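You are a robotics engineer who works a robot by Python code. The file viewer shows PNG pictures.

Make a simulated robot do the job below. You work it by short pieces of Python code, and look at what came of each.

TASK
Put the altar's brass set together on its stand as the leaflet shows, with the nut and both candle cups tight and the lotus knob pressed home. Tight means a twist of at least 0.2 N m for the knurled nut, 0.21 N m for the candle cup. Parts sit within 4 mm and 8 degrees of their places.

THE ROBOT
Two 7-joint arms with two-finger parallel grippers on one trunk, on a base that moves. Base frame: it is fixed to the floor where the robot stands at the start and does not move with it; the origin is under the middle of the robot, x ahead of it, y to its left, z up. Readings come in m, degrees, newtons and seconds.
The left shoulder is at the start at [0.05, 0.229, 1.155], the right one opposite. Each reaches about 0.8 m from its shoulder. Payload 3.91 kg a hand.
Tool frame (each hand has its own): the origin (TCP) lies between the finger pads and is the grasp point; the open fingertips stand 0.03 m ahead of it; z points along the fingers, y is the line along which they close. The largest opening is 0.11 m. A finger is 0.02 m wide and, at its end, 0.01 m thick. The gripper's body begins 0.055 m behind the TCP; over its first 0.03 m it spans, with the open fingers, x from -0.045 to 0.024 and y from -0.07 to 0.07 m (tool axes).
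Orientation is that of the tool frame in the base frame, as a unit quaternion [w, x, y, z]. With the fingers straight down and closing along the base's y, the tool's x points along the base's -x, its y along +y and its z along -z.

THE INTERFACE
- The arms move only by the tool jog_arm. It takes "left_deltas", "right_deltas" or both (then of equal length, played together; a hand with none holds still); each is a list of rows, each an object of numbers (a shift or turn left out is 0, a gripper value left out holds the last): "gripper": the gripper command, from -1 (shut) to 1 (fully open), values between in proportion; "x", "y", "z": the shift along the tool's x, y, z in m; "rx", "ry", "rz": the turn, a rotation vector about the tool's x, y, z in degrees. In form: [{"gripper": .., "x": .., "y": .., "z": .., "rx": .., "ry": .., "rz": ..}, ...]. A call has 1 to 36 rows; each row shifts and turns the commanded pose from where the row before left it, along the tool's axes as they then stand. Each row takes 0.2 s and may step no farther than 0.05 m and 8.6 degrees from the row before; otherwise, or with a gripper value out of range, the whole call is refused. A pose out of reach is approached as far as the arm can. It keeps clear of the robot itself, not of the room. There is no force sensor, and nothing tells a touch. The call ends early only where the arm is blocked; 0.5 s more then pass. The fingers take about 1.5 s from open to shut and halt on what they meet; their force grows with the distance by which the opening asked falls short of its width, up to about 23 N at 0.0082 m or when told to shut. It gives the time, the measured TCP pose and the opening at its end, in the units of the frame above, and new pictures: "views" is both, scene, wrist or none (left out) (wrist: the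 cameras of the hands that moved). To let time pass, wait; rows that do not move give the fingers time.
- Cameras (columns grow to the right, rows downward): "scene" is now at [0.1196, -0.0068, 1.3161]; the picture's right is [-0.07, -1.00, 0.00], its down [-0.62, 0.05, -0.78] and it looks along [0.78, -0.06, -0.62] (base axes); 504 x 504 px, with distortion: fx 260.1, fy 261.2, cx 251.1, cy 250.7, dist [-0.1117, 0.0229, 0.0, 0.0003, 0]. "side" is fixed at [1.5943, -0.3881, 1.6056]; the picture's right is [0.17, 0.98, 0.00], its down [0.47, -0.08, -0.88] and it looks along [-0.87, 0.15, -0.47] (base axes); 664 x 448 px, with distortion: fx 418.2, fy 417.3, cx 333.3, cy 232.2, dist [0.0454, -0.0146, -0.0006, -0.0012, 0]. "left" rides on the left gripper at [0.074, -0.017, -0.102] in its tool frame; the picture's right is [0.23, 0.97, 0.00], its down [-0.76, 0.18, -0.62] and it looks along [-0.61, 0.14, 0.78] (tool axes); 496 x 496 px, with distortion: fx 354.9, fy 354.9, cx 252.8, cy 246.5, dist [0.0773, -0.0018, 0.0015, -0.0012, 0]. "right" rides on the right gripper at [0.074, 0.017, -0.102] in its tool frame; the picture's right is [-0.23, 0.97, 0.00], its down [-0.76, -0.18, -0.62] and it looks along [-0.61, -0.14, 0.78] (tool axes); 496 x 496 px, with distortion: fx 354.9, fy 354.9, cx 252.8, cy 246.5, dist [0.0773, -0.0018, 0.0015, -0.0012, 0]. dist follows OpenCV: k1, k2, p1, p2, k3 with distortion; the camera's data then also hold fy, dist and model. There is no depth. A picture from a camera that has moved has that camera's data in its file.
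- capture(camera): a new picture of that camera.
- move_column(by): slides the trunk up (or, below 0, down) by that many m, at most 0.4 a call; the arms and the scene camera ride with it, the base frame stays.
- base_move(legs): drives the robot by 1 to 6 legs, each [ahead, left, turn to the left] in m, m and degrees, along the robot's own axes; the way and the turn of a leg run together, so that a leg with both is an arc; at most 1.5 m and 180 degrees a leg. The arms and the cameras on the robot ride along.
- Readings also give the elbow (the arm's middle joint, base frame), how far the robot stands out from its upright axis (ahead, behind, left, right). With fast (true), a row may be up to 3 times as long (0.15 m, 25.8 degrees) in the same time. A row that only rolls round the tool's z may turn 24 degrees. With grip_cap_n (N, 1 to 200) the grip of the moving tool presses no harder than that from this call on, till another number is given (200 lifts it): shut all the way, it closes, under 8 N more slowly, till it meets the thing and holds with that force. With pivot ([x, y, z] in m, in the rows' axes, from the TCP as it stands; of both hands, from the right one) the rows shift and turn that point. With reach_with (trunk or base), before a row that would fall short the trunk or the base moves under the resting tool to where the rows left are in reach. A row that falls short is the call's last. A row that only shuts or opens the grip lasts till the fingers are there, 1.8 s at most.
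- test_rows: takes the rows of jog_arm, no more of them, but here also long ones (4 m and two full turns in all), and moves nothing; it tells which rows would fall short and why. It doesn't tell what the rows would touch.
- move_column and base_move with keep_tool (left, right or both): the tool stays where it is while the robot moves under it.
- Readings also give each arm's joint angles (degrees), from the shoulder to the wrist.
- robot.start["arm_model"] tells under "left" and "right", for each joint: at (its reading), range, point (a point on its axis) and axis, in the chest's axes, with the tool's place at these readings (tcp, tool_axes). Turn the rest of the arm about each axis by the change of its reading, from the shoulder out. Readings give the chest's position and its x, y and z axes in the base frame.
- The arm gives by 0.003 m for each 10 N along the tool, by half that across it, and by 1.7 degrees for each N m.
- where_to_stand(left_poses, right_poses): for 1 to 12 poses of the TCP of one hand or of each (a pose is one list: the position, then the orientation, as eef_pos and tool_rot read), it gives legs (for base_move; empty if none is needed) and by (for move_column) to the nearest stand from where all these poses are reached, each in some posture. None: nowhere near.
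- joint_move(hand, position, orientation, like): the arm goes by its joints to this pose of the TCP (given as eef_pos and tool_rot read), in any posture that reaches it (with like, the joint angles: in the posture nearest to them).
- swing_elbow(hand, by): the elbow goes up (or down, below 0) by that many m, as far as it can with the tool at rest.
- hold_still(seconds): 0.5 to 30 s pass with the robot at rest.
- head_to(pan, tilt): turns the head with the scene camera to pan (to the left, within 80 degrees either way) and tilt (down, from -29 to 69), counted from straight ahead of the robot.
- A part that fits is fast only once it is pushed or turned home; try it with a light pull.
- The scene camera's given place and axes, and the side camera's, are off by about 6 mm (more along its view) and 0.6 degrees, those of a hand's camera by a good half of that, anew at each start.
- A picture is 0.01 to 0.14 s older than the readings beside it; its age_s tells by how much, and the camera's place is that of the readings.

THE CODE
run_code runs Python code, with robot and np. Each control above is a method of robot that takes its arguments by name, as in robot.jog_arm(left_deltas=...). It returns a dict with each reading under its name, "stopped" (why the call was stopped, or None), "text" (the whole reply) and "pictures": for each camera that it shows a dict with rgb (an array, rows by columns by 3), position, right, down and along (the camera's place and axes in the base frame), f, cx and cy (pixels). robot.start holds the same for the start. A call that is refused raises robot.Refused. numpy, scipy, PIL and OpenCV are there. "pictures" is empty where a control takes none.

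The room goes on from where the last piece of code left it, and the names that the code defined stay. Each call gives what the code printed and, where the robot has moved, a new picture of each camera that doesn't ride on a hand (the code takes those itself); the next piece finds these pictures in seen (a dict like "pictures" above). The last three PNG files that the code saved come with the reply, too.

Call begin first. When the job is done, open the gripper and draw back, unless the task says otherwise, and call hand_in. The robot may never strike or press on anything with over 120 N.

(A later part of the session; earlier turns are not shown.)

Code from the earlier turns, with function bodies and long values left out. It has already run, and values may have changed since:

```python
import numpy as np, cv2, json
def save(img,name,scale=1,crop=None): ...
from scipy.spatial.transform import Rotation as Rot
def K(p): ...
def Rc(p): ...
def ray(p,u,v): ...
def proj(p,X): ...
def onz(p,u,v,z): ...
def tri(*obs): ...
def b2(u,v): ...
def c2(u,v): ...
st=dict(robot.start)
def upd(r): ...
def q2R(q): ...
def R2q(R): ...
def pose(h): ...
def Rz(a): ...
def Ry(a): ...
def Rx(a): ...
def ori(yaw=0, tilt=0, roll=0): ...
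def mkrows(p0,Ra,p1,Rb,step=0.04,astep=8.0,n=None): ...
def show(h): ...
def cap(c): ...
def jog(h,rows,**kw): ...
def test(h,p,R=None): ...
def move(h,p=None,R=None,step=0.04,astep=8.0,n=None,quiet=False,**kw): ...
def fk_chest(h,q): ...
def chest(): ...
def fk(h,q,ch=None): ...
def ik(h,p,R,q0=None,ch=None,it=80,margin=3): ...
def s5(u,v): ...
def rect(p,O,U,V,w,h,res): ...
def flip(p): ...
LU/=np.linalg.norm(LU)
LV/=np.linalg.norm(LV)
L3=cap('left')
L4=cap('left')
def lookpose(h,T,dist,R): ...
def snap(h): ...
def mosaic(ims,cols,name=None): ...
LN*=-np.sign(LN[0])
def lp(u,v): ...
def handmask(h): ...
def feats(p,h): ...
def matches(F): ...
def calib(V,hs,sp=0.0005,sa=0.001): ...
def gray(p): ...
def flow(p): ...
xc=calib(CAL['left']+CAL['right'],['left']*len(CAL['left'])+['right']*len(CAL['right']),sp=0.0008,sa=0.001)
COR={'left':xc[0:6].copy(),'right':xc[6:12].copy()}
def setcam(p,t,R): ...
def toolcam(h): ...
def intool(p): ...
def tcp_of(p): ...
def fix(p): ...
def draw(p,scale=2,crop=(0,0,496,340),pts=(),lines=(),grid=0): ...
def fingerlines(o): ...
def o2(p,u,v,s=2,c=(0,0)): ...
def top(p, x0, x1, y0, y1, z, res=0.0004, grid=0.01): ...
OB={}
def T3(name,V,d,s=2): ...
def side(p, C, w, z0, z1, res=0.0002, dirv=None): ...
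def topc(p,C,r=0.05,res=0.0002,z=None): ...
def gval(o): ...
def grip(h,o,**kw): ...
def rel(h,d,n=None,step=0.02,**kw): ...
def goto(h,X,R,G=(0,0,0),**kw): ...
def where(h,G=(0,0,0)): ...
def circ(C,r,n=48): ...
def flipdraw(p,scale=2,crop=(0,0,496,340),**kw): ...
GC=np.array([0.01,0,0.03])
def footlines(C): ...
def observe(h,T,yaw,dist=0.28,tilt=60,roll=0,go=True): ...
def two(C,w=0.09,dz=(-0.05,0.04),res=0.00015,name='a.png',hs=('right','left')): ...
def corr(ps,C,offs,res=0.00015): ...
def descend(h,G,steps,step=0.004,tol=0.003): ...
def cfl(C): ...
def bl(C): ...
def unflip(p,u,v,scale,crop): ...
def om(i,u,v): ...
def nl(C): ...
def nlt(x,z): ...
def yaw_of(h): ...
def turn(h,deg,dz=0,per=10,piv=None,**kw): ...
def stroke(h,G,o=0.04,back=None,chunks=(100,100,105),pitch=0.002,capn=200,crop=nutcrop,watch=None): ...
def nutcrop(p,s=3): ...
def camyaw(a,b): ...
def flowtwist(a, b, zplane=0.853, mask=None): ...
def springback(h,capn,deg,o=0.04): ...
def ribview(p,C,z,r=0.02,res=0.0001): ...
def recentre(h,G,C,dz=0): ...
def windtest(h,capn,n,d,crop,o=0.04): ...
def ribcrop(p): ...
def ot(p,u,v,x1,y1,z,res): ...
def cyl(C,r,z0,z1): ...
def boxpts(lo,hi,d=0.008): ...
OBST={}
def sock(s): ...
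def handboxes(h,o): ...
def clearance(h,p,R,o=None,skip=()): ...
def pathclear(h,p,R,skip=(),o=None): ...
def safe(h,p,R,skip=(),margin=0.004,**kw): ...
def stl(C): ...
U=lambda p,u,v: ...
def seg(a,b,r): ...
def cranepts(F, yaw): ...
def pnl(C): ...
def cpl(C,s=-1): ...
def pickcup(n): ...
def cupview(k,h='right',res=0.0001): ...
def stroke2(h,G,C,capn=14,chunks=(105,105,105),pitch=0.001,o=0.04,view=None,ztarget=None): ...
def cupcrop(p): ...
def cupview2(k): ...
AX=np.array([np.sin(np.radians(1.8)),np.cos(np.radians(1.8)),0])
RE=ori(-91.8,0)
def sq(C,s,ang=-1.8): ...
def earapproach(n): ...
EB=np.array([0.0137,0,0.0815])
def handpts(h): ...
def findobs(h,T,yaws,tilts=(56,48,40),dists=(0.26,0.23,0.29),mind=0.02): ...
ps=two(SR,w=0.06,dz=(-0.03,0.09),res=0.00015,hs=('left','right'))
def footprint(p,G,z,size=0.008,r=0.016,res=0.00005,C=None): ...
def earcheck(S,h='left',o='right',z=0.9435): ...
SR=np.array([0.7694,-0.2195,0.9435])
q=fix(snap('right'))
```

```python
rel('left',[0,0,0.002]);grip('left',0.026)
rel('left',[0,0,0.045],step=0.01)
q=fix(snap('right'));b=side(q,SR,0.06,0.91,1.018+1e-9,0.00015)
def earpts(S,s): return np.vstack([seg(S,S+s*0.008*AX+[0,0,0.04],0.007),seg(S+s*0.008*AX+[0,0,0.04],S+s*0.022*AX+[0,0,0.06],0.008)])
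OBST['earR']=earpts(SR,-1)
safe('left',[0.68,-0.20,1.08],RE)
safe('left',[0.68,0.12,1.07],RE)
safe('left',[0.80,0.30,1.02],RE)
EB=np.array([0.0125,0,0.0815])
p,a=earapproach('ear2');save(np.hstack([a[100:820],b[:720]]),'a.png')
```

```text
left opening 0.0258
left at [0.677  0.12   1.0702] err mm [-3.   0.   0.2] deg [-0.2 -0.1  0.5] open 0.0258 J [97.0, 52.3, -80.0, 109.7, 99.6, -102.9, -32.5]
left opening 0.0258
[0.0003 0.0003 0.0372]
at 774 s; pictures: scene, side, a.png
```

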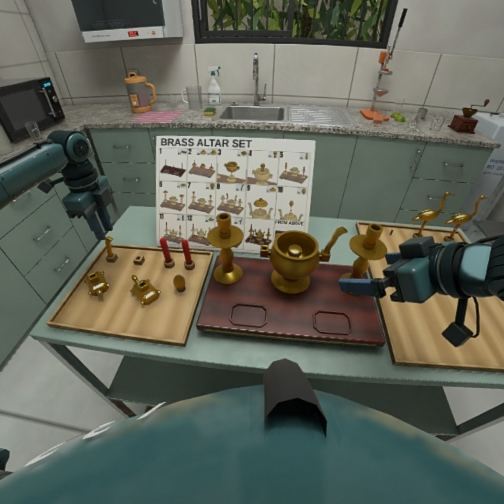

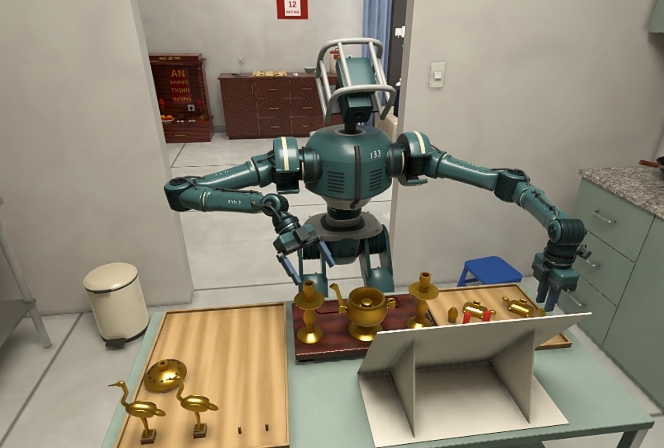

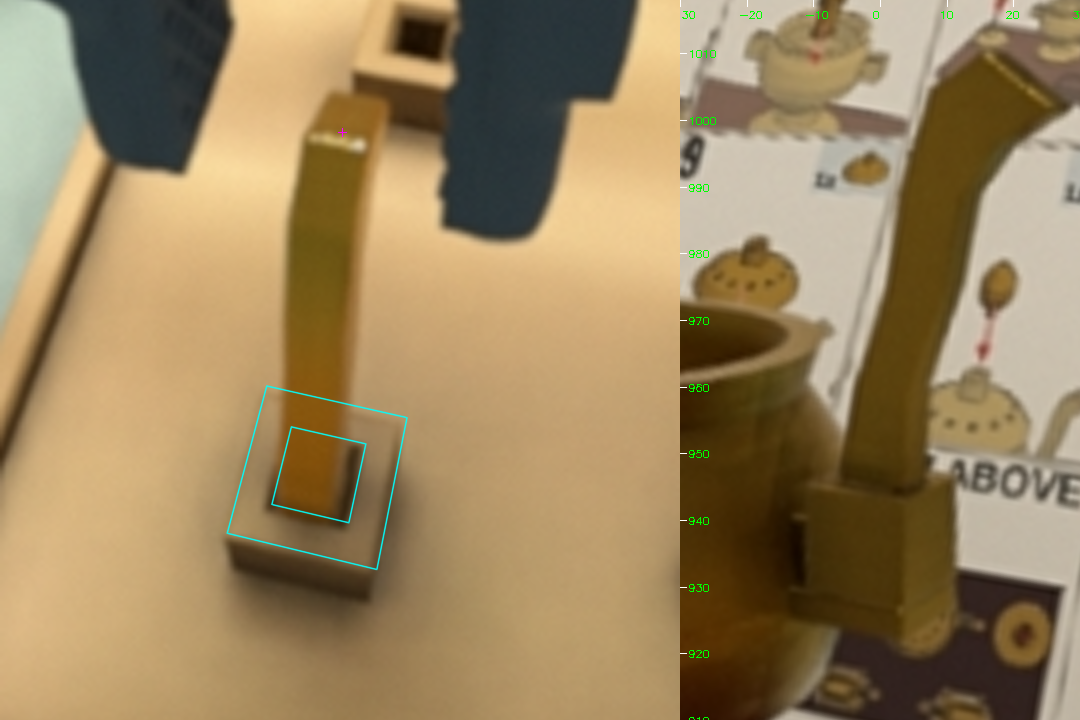

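```python
rel('left',[0.0002,0.0003,-0.037],step=0.008)
grip('left',0)
rel('left',[0,0,0.03],step=0.005)
del OBST['earblk2']
p=snap('left');b=flipdraw(intool(p),3,(170,20,340,260),lines=[sq(EB+[0.0012,0,0],0.008,0)]);save(b,'b.png')
EB=np.array([0.0137,0,0.0815]);RE2=ori(88.2,0)
goto('left',[0.80,0.30,0.98],RE,EB)
goto('left',[0.69,0.15,0.98],ori(0,0),EB)
goto('left',[0.675,0.03,0.98],RE2,EB)
goto('left',[0.68,-0.09,0.98],RE2,EB)
SL=np.array([0.7733,-0.0895,0.9435])
goto('left',SL+[0,0,0.035],RE2,EB,step=0.025)
goto('left',SL+[0,0,0.009],RE2,EB,step=0.01)
if not findobs('right',SL,(10,15,20,25)): print('none')
earcheck(SL)
```

```text
left opening 0.0078
left at [0.7016 0.1473 1.0576] err mm [-2.1 -2.7 -3.9] deg [-0.1 -0.2 -0.3] open 0.0078 J [90.3, 53.1, -74.0, 104.5, 94.2, -105.4, 51.9]
left at [0.6785 0.0462 1.0621] err mm [3.1 2.5 0.6] deg [0.1 0.1 0.5] open 0.0078 J [96.7, 40.1, -80.7, 107.6, 99.2, -101.4, 157.7]
left at [ 0.771  -0.0747  1.0576] err mm [-2.7  1.1 -2.4] deg [-0.2  0.  -0.3] open 0.0078 J [97.6, 12.8, -85.3, 73.1, 95.3, -98.0, 149.1]
left at [ 0.775  -0.0772  1.0374] err mm [ 1.3 -1.4  3.4] deg [-0.2  0.  -0.3] open 0.0078 J [95.8, 12.2, -86.0, 72.4, 93.9, -96.5, 148.8]
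observer 10 56 0.26 [ 0.644  -0.1038  0.9872]
right at [ 0.6586 -0.2244  0.9965] err mm [  14.6 -120.6    9.3] deg [-2.2  5.2 16.9] open 0.11 J [61.5, 57.6, -70.8, 143.7, 34.2, -70.8, 59.6]
footprint centre [ 0.7742 -0.091   0.9552] at pixel [219 189]
side picture right [ 0.5953 -0.8035] [ 0.7745 -0.091   0.9566]
at 789 s; pictures: scene, side, b.png, a.png
```

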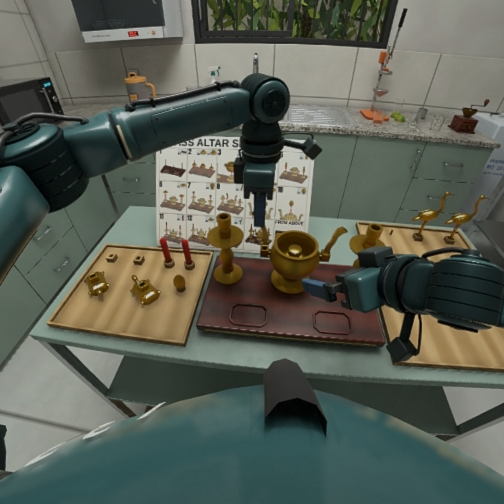

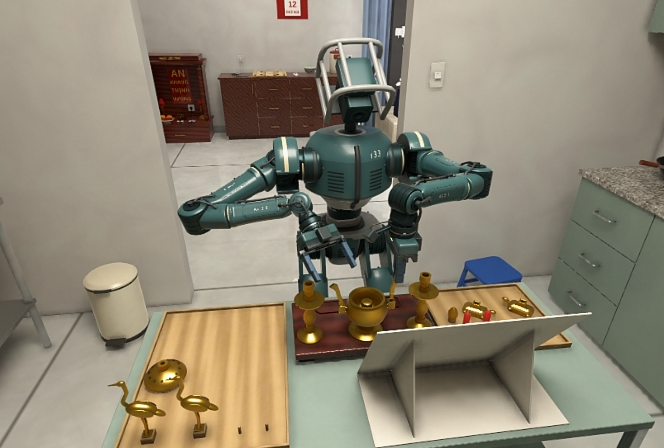

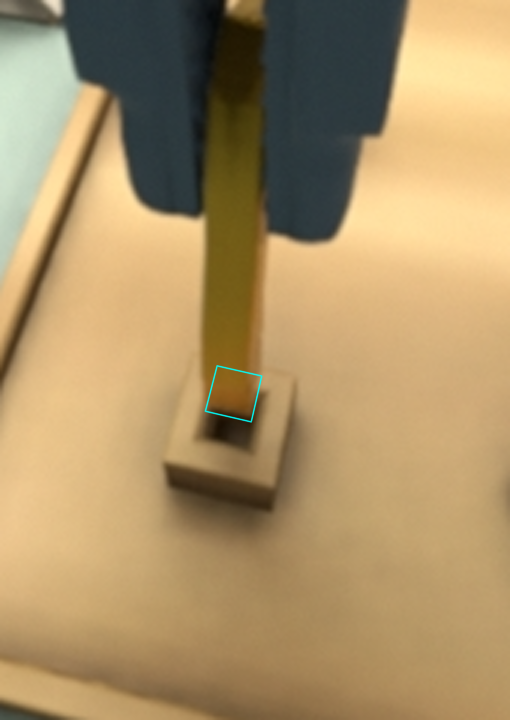

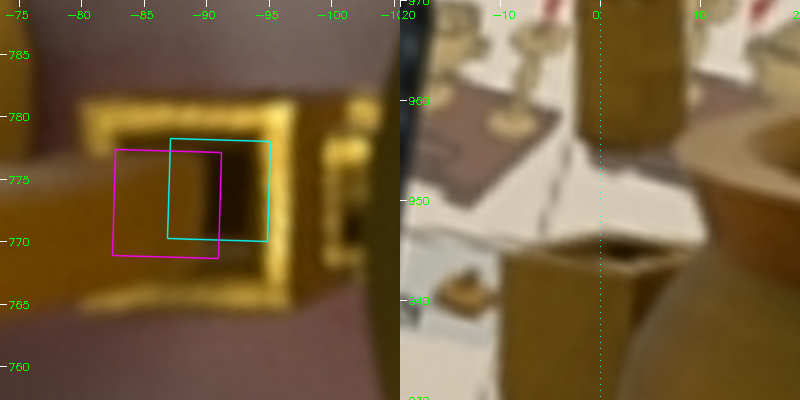

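```python
EB=np.array([0.0125,0,0.0815])
rel('left',[-0.0012,0.0015,-0.007],step=0.004)
earcheck(SL)
```

```text
footprint centre [ 0.7748 -0.0875  0.9473] at pixel [175 181]
side picture right [ 0.5952 -0.8036] [ 0.7753 -0.0877  0.9491]
at 790 s; pictures: scene, side, a.png
```

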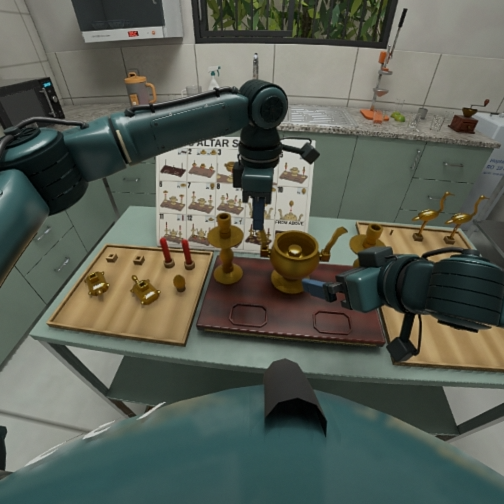

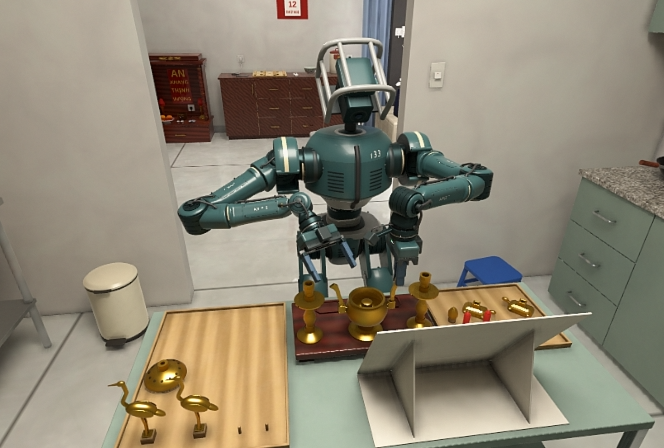

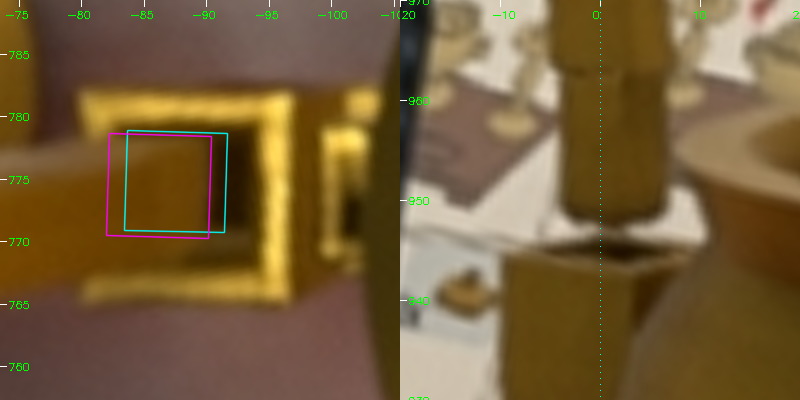

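```python
rel('left',[-0.001,-0.0008,0])
ok=descend('left',EB,[0.006,0.004,0.004,0.003,0.002,0.002,0.002],step=0.002,tol=0.002)
q=fix(snap('right'));save(side(q,SL,0.06,0.91,1.01,0.00015),'a.png')
```

```text
down 6.0 [ 0.7736 -0.0881  0.9436] lag mm 2.9
HELD UP
at 791 s; pictures: scene, side, a.png
```

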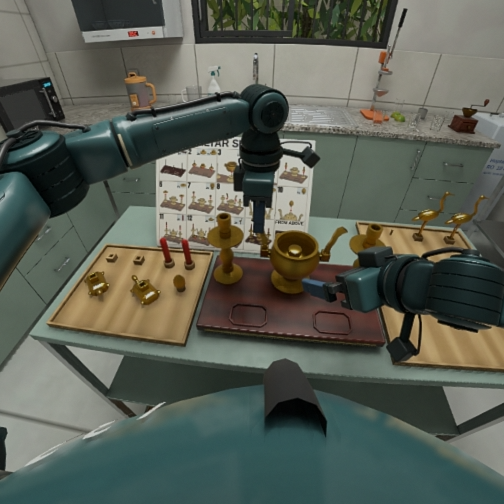

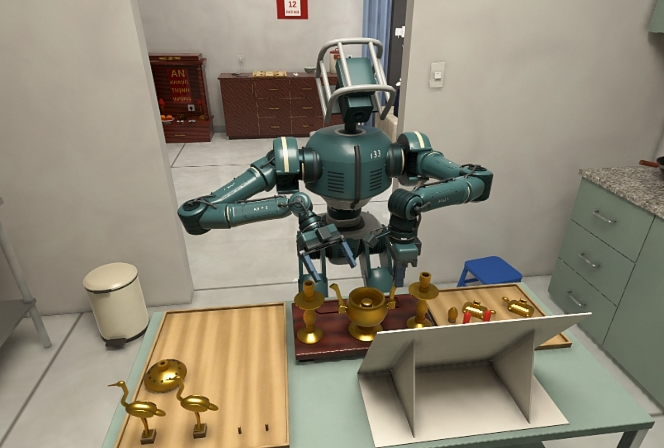

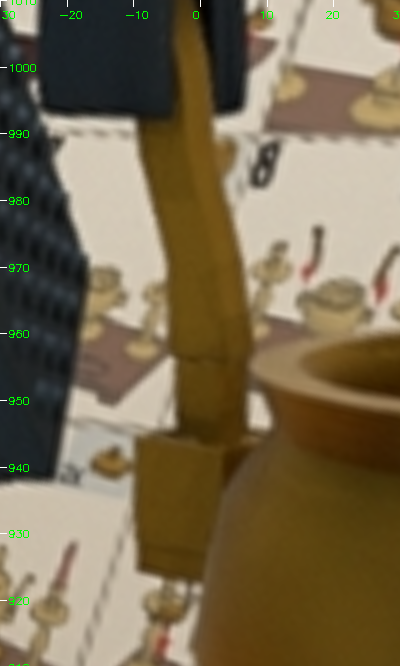

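```python
ok=descend('left',EB,[0.005,0.005,0.003],step=0.002,tol=0.003)
q=fix(snap('right'));save(side(q,SL,0.06,0.91,1.01,0.00015),'a.png')
```

```text
down 5.0 [ 0.774  -0.0879  0.9364] lag mm -2.2
down 10.0 [ 0.7746 -0.0883  0.9316] lag mm -2.0
down 13.0 [ 0.775  -0.0886  0.9309] lag mm 0.3
at 794 s; pictures: scene, side, a.png
```

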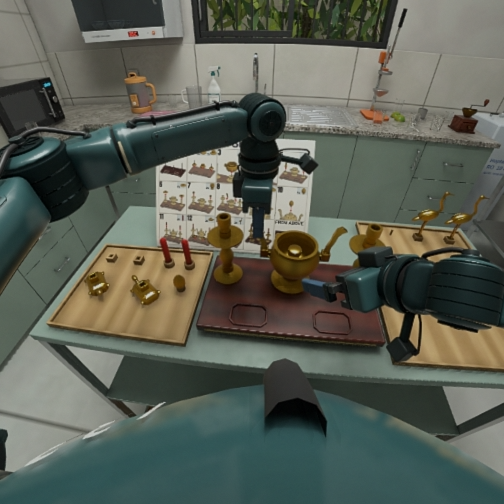

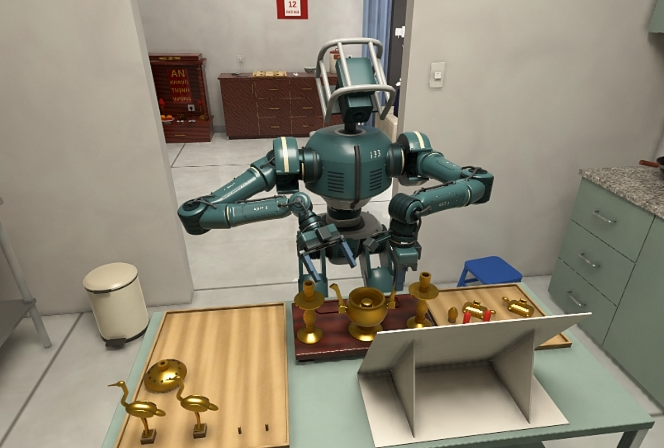

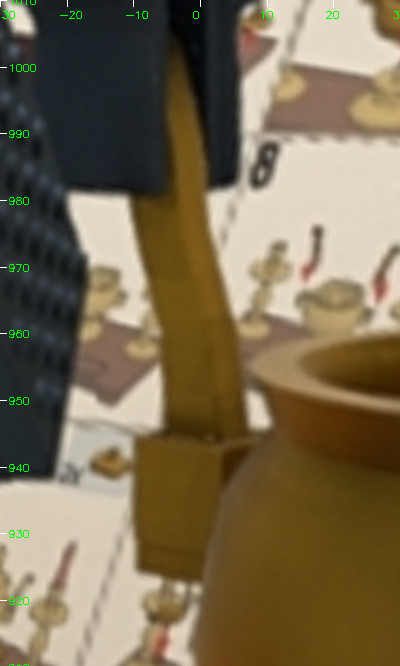

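```python
rel('left',[0,0,0.001]);grip('left',0.026)
rel('left',[0,0,0.045],step=0.01)
OBST['earL']=earpts(SL,1)
q=fix(snap('right'));save(side(q,SL,0.07,0.91,1.02,0.00025),'c.png')
safe('left',[0.68,0.06,1.08],ori(0,10));grip('left',0.11)
N2=LN+xc[12]*LU+xc[13]*LV;O2=lp(.2,.15)+xc[14]*LN
def onleaf(X): return X-LN*(((X-O2)@N2)/(LN@N2))
def leafrect(p,u0,v0,w,h,res):
    A=onleaf(lp(u0,v0));return rect(p,A,onleaf(lp(u0+1,v0))-A,onleaf(lp(u0,v0+1))-A,w,h,res)
L3['tcp']=None
def fixraw(p,h):
    c=COR[h];R=Rc(p);return setcam(p,p['position']+R@c[:3],R@Rot.from_rotvec(c[3:]).as_matrix())
save(leafrect(fixraw(L3,'left'),0.245,0.21,0.17,0.09,0.0001),'a.png')
save(leafrect(fixraw(L4,'left'),0.085,0.21,0.17,0.09,0.0001),'b.png')
```

```text
left opening 0.0261
left opening 0.1101
at 801 s; pictures: scene, side, c.png, a.png, b.png
```

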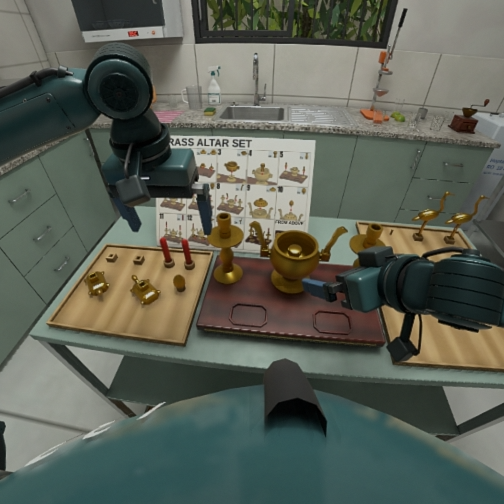

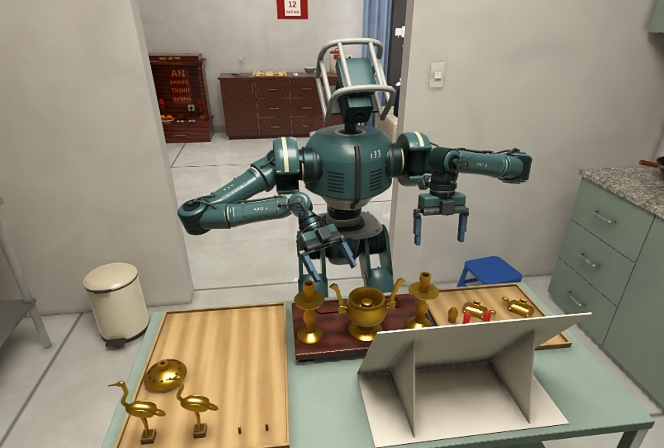

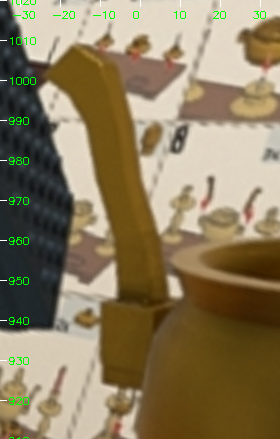

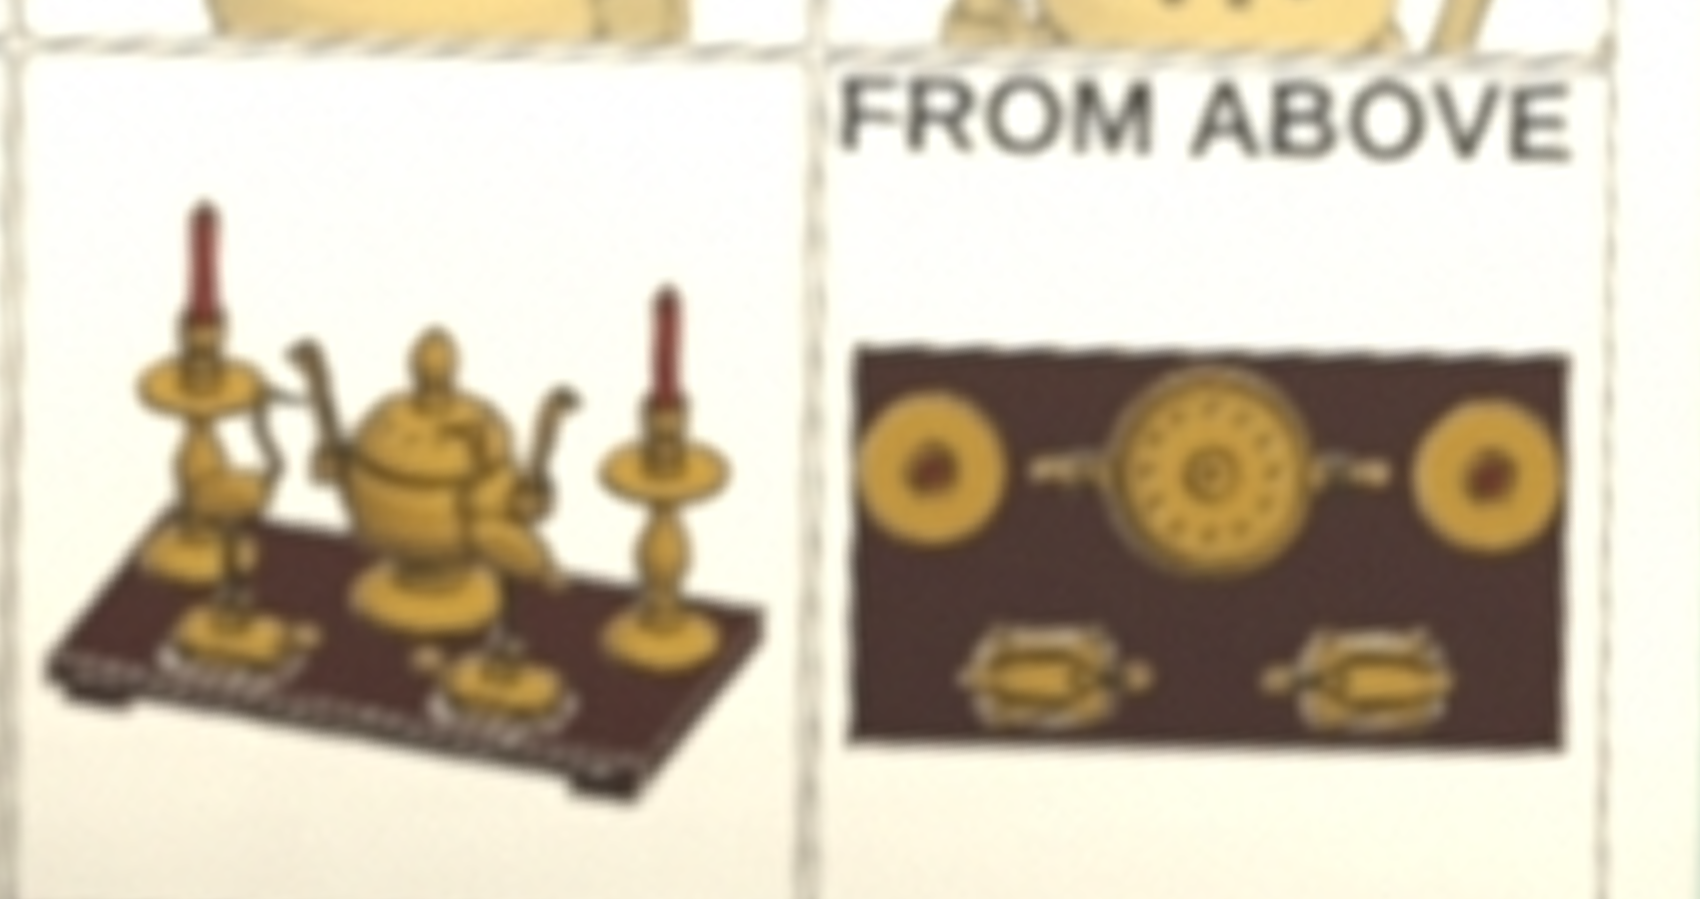

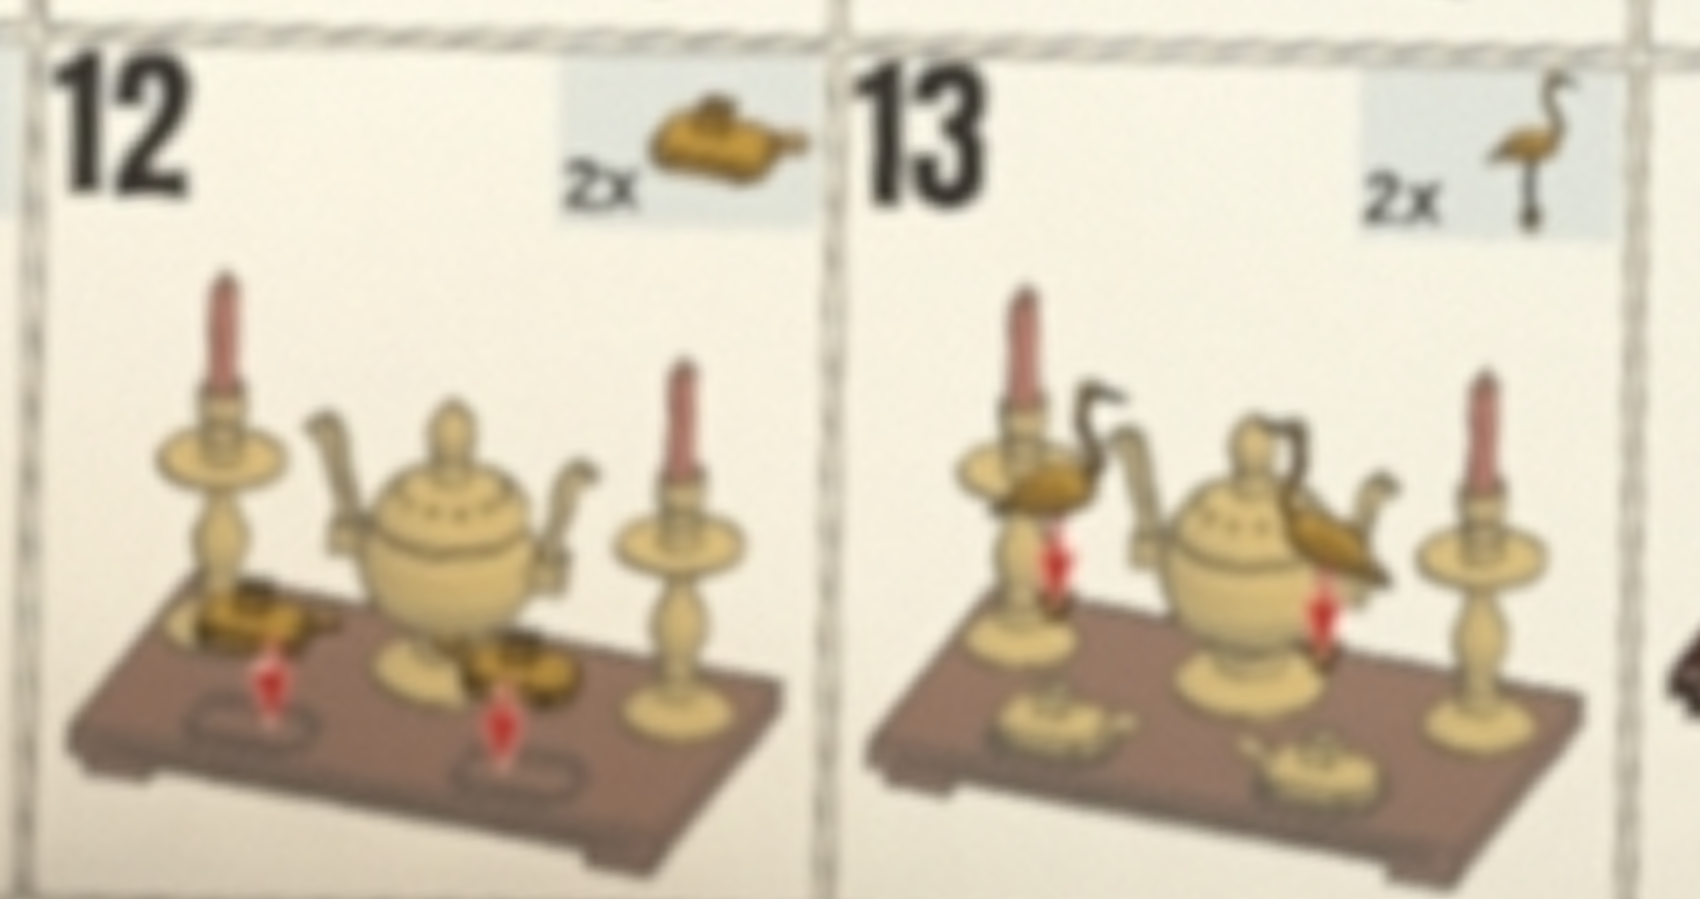

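```python
safe('right',[0.665,-0.30,1.03],ori(25,35))
safe('right',[0.68,-0.48,1.04],ori(0,20))
grip('right',0.046)
R=ori(-30,10);safe('right',lookpose('right',OB['lid'],0.24,R),R)
p=fix(snap('right'));a=topc(p,OB['lid'],0.055,0.0002,z=0.872);a2=topc(p,OB['lid'],0.055,0.0002,z=0.851)
R=ori(-30,30);fw=Rz(-30)@[1,0,0]
X=OB['lid']*[1,1,0]+[0,0,0.859]
goto('right',X+[0,0,0.06],R,GC);goto('right',X+[0,0,0.022],R,GC,step=0.02,skip=('lid',))
p=fix(snap('right'));b=side(p,OB['lid'],0.11,0.785,0.895+1e-9,0.0002)
save(np.hstack([a[:550],a2[:550],b[:550]]),'a.png');print(OB['lid'])
```

```text
right at [ 0.6683 -0.2974  1.0298] err mm [ 3.3  2.6 -0.2] deg [ 0.2 -0.   0.1] open 0.11 J [72.0, 67.1, -63.2, 136.0, 69.1, -75.8, 42.8]
right opening 0.0461
right at [ 0.7785 -0.6224  0.9797] err mm [-5.2 -4.2  0.4] deg [-0.   0.  -0.1] open 0.0461 J [72.3, 63.6, -61.2, 69.4, 72.8, -90.9, 32.4]
right at [ 0.819  -0.6414  0.9507] err mm [3.1 2.8 0.7] deg [-0.2 -0.2 -0. ] open 0.0461 J [64.4, 66.5, -61.7, 75.7, 60.4, -67.8, 39.8]
[ 0.8214 -0.6473  0.8718]
at 808 s; pictures: scene, side, a.png
```

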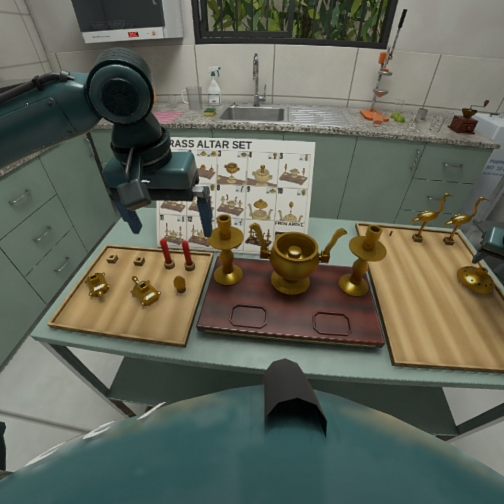

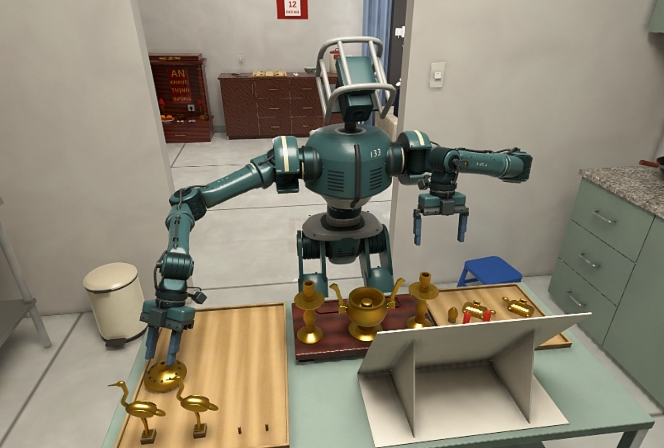

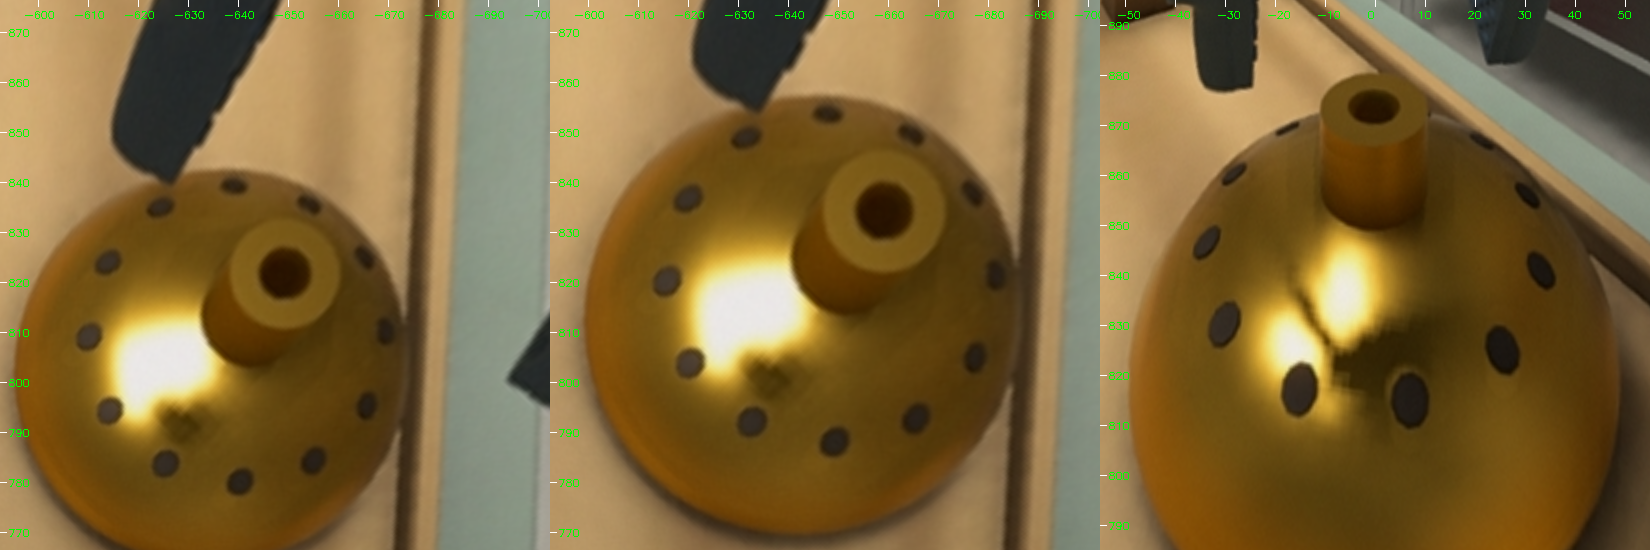

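```python
OB['lid']=np.array([0.8218,-0.6483,0.873])
X=OB['lid']*[1,1,0]+[0,0,0.8595]-0.002*fw
goto('right',X,R,GC,step=0.008,skip=('lid',))
grip('right',0)
p=fix(snap('right'));t,Rt=p['T']
HB=Rt.T@(OB['lid']-[0,0,0.0448]-t);print('bottom in tool',HB,where('right',GC));HB[1]=0
del OBST['lid']
rel('right',[0,0,0.03],step=0.008)
goto('right',[0.74,-0.55,0.98],R,HB,step=0.03)
goto('right',[0.70,-0.40,1.035],ori(0,30),HB,step=0.03)
Rp=ori(27,30);BT=np.array([0.7711,-0.1535,0.958])
goto('right',BT+[-0.02,0,0.077],Rp,HB,step=0.03)
goto('right',BT+[0,0,0.06],Rp,HB,step=0.02)
goto('right',BT+[0,0,0.009],Rp,HB,step=0.01)
findobs('left',BT,(-45,-40,-35),tilts=(58,52),dists=(0.30,0.33))
ps=two(BT,w=0.115,dz=(-0.04,0.06),res=0.00015);print(where('right',HB),st['right_opening'])
```

```text
right at [ 0.8137 -0.6465  0.8926] err mm [-0.9 -2.4  2.1] deg [0.2 0.2 0. ] open 0.0461 J [58.2, 65.3, -62.7, 72.7, 59.5, -60.4, 40.6]
right opening 0.021
bottom in tool [0.0256 0.0024 0.0594] [ 0.8193 -0.6493  0.8616]
right at [ 0.7363 -0.5487  1.0448] err mm [ 2.8 -2.5  0.6] deg [ 0.2 -0.3  0.1] open 0.0202 J [72.6, 77.5, -60.2, 108.2, 64.7, -87.1, 57.3]
right at [ 0.69   -0.3991  1.0949] err mm [-2.5  0.9 -4.3] deg [-0.4 -0.  -0.2] open 0.0202 J [77.9, 69.8, -53.8, 125.6, 76.5, -94.8, 50.7]
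right at [ 0.7629 -0.1553  1.0848] err mm [-1.5  1.6  2.6] deg [ 0.4  0.2 -0.1] open 0.0202 J [83.7, 28.4, -65.0, 104.2, 68.5, -91.0, 43.1]
right at [ 0.7678 -0.1576  1.0304] err mm [ 3.4 -0.7 -0.8] deg [-0.1 -0.4  0. ] open 0.0202 J [79.2, 30.1, -69.3, 106.0, 63.4, -85.6, 43.8]
no viewpoint
right picture right = [ 0.3293 -0.9442] centre col 383
left picture right = [-0.7286 -0.6849] centre col 1149
[ 0.775  -0.1543  0.9662] 0.0202
at 820 s; pictures: scene, side, a.png
```

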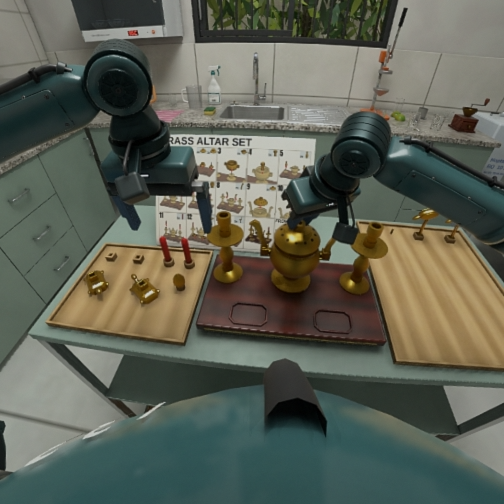

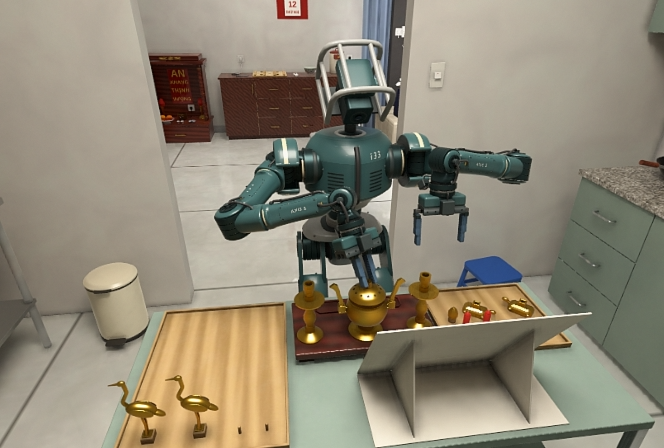

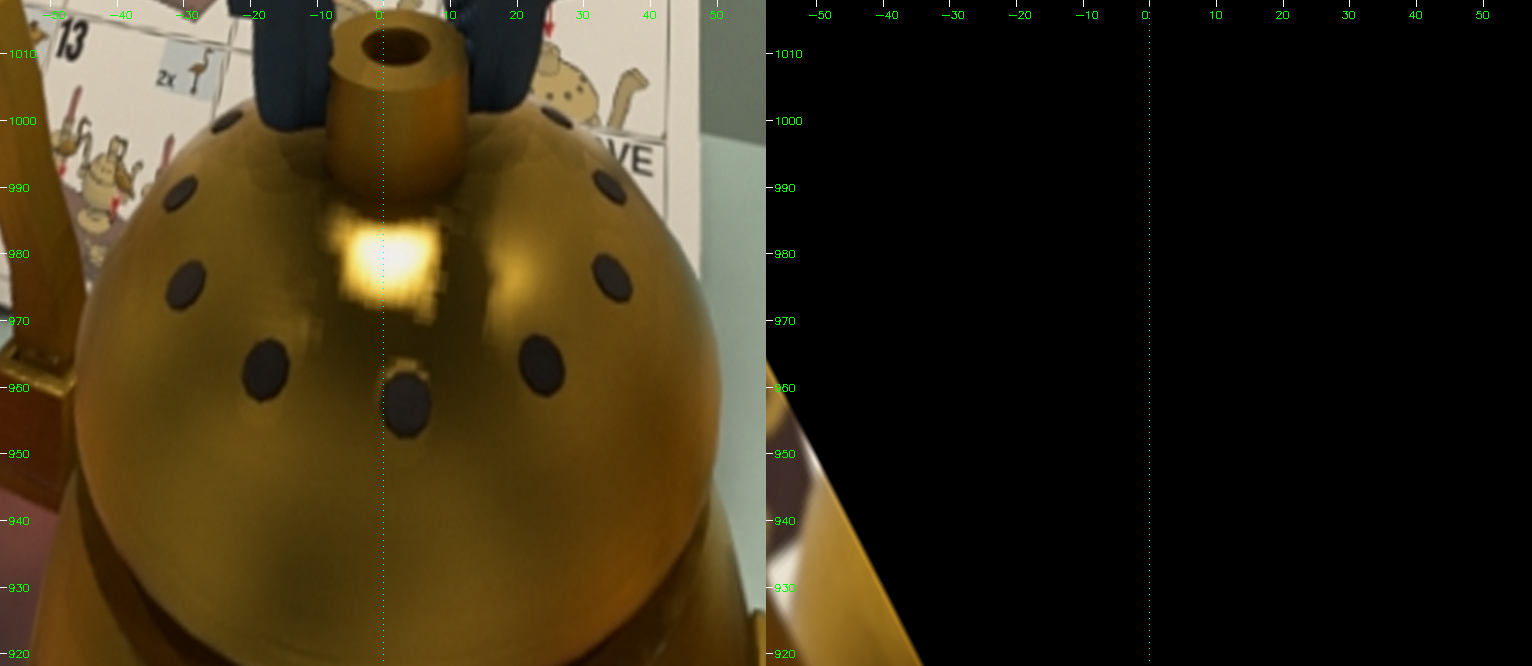

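```python
Rp=ori(34.5,30);goto('right',BT+[-0.001,0.001,0.009],Rp,HB,step=0.01)
safe('left',[0.64,0.05,1.06],ori(-45,35))
findobs('left',BT,(-50,-56,-44,-62),tilts=(56,50,44),dists=(0.30,0.27,0.33),mind=0.015)
ps=two(BT,w=0.125,dz=(-0.065,0.06),res=0.00016);print(where('right',HB),st['right_opening'])
```

```text
observer -50 56 0.3 [ 0.653  -0.0318  1.0078]
right picture right = [ 0.4254 -0.905 ] centre col 391
left picture right = [-0.6901 -0.7237] centre col 1172
[ 0.7692 -0.1525  0.9661] 0.0202
at 823 s; pictures: scene, side, a.png
```

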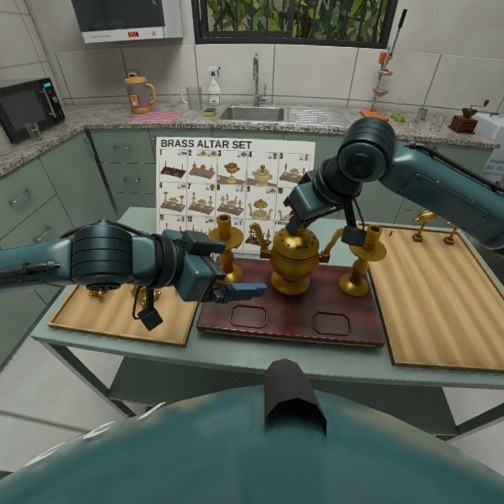

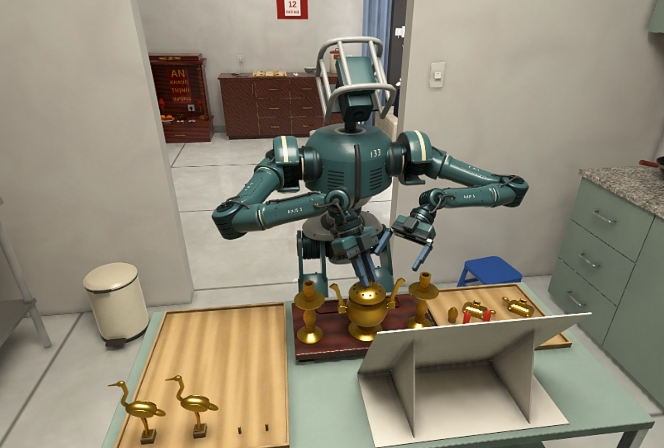

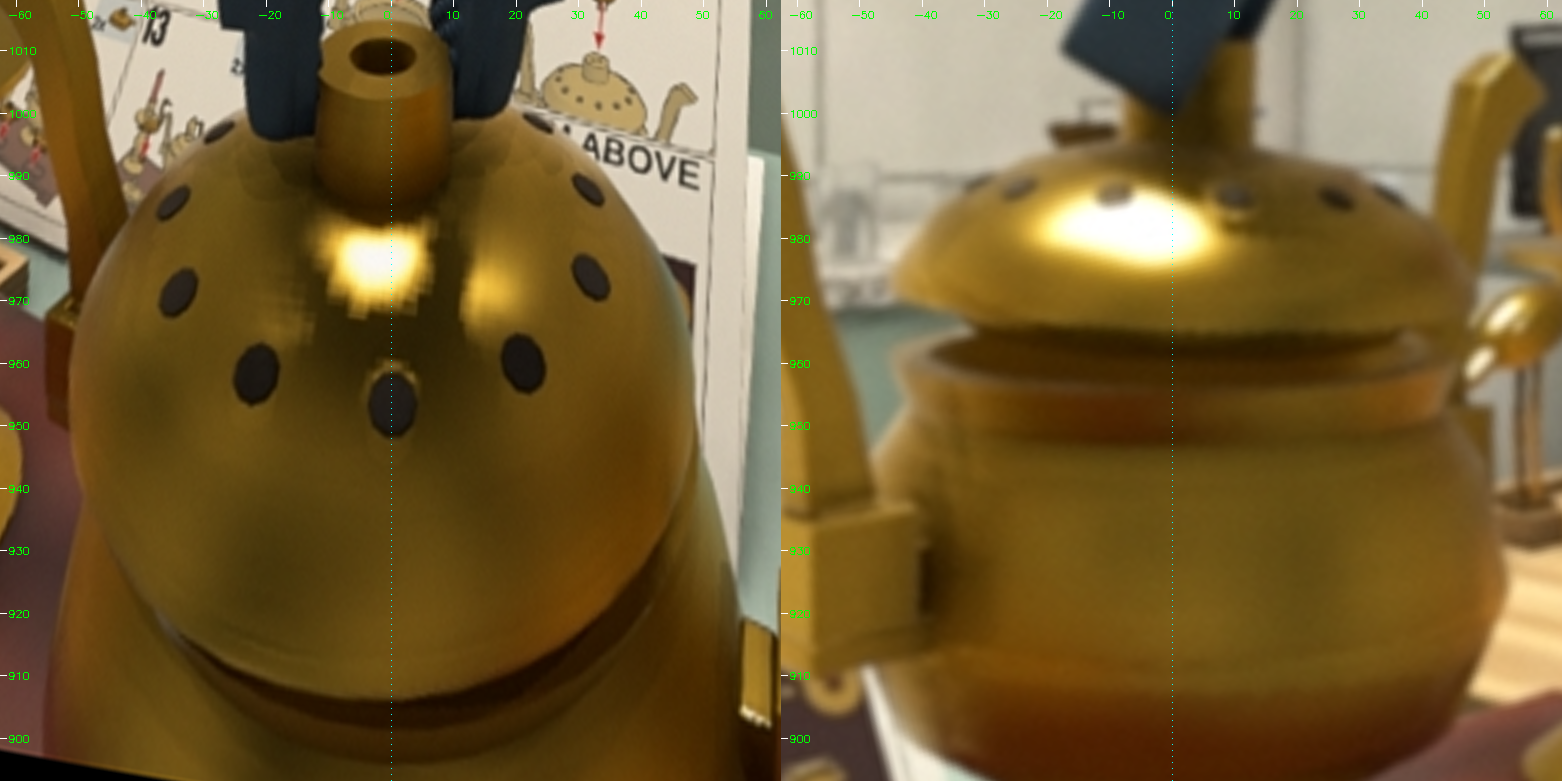

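```python
rel('right',corr(ps,BT,[-13,9],0.00016))
ok=descend('right',HB,[0.005,0.004,0.003,0.002],step=0.002,tol=0.003)
ps=two(BT,w=0.125,dz=(-0.04,0.05),res=0.00016,hs=('left',));print(where('right',HB))
```

```text
correction mm [ 3.0121 -0.8825]
down 5.0 [ 0.7707 -0.1529  0.962 ] lag mm 0.8
down 9.0 [ 0.7707 -0.153   0.9574] lag mm 0.2
down 12.0 [ 0.7728 -0.1543  0.9571] lag mm 2.9
down 14.0 [ 0.7731 -0.154   0.9569] lag mm 4.7
HELD UP
left picture right = [-0.6885 -0.7252] centre col 391
[ 0.7731 -0.154   0.9569]
at 826 s; pictures: scene, side, a.png
```

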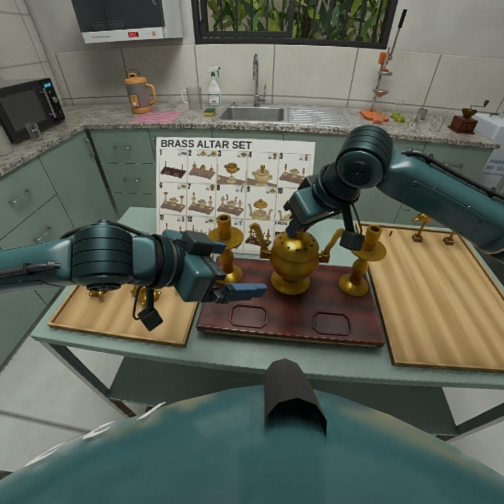

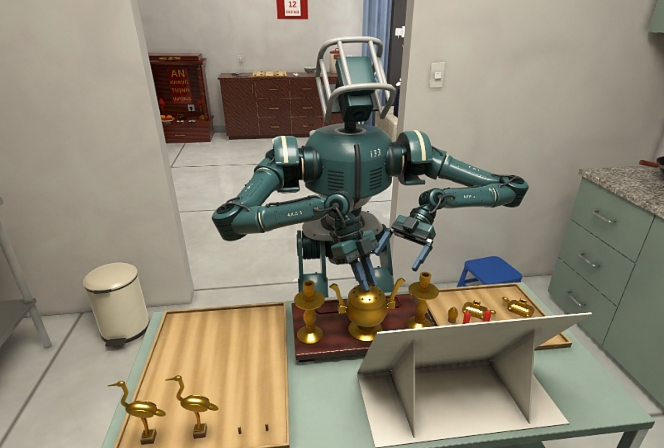

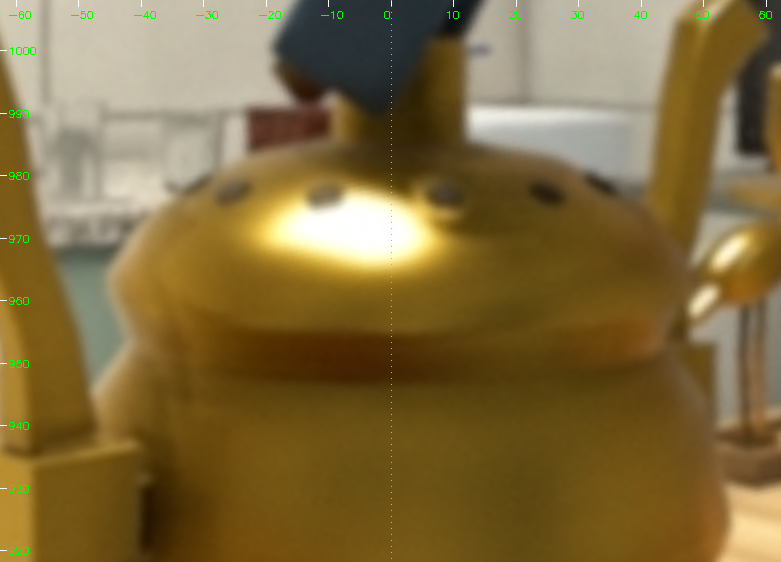

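```python
rel('right',[0,0,0.0035]);grip('right',0.04)
rel('right',[0,0,0.04],step=0.01);grip('right',0.11)
OBST['lidon']=np.vstack([cyl(BT,0.046,0.958,0.968),cyl(BT,0.033,0.958,0.98),cyl(BT,0.011,0.958,1.002)])
safe('right',[0.69,-0.26,1.07],ori(35,35))
safe('left',[0.64,0.10,1.03],ori(-30,35))
KN=OB['knob']*[1,1,0]+[0,0,0.86]
R=ori(-35,45);safe('left',lookpose('left',KN,0.22,R),R);p=fix(snap('left'));KS=p
a=side(p,KN,0.05,0.815,0.895,0.000125)
V=[]
for yaw in(-60,20):
    R=ori(yaw,0);safe('left',lookpose('left',KN+[0,0,0.01],0.23,R),R);V.append(fix(snap('left')))
b=np.vstack([topc(p,KN,0.02,0.000125,z=0.862)[:320,:320] for p in V]);save(np.hstack([a[:640],b]),'a.png');print(KN)
```

```text
right opening 0.0403
right opening 0.1099
left at [0.6383 0.0973 1.029 ] err mm [-1.7 -2.7 -1. ] deg [-0.3  0.   0.1] open 0.1101 J [79.2, 73.8, -71.6, 141.4, 72.5, -69.3, 40.2]
left at [0.725  0.1242 0.9767] err mm [-3.1  1.   1.6] deg [-0.4  0.1  0.2] open 0.1101 J [84.8, 48.9, -82.2, 101.1, 87.7, -94.2, -7.7]
clearance 6.1 ('rodL', 'fin-1')
[0.7446 0.1055 0.86  ]
at 838 s; pictures: scene, side, a.png
```

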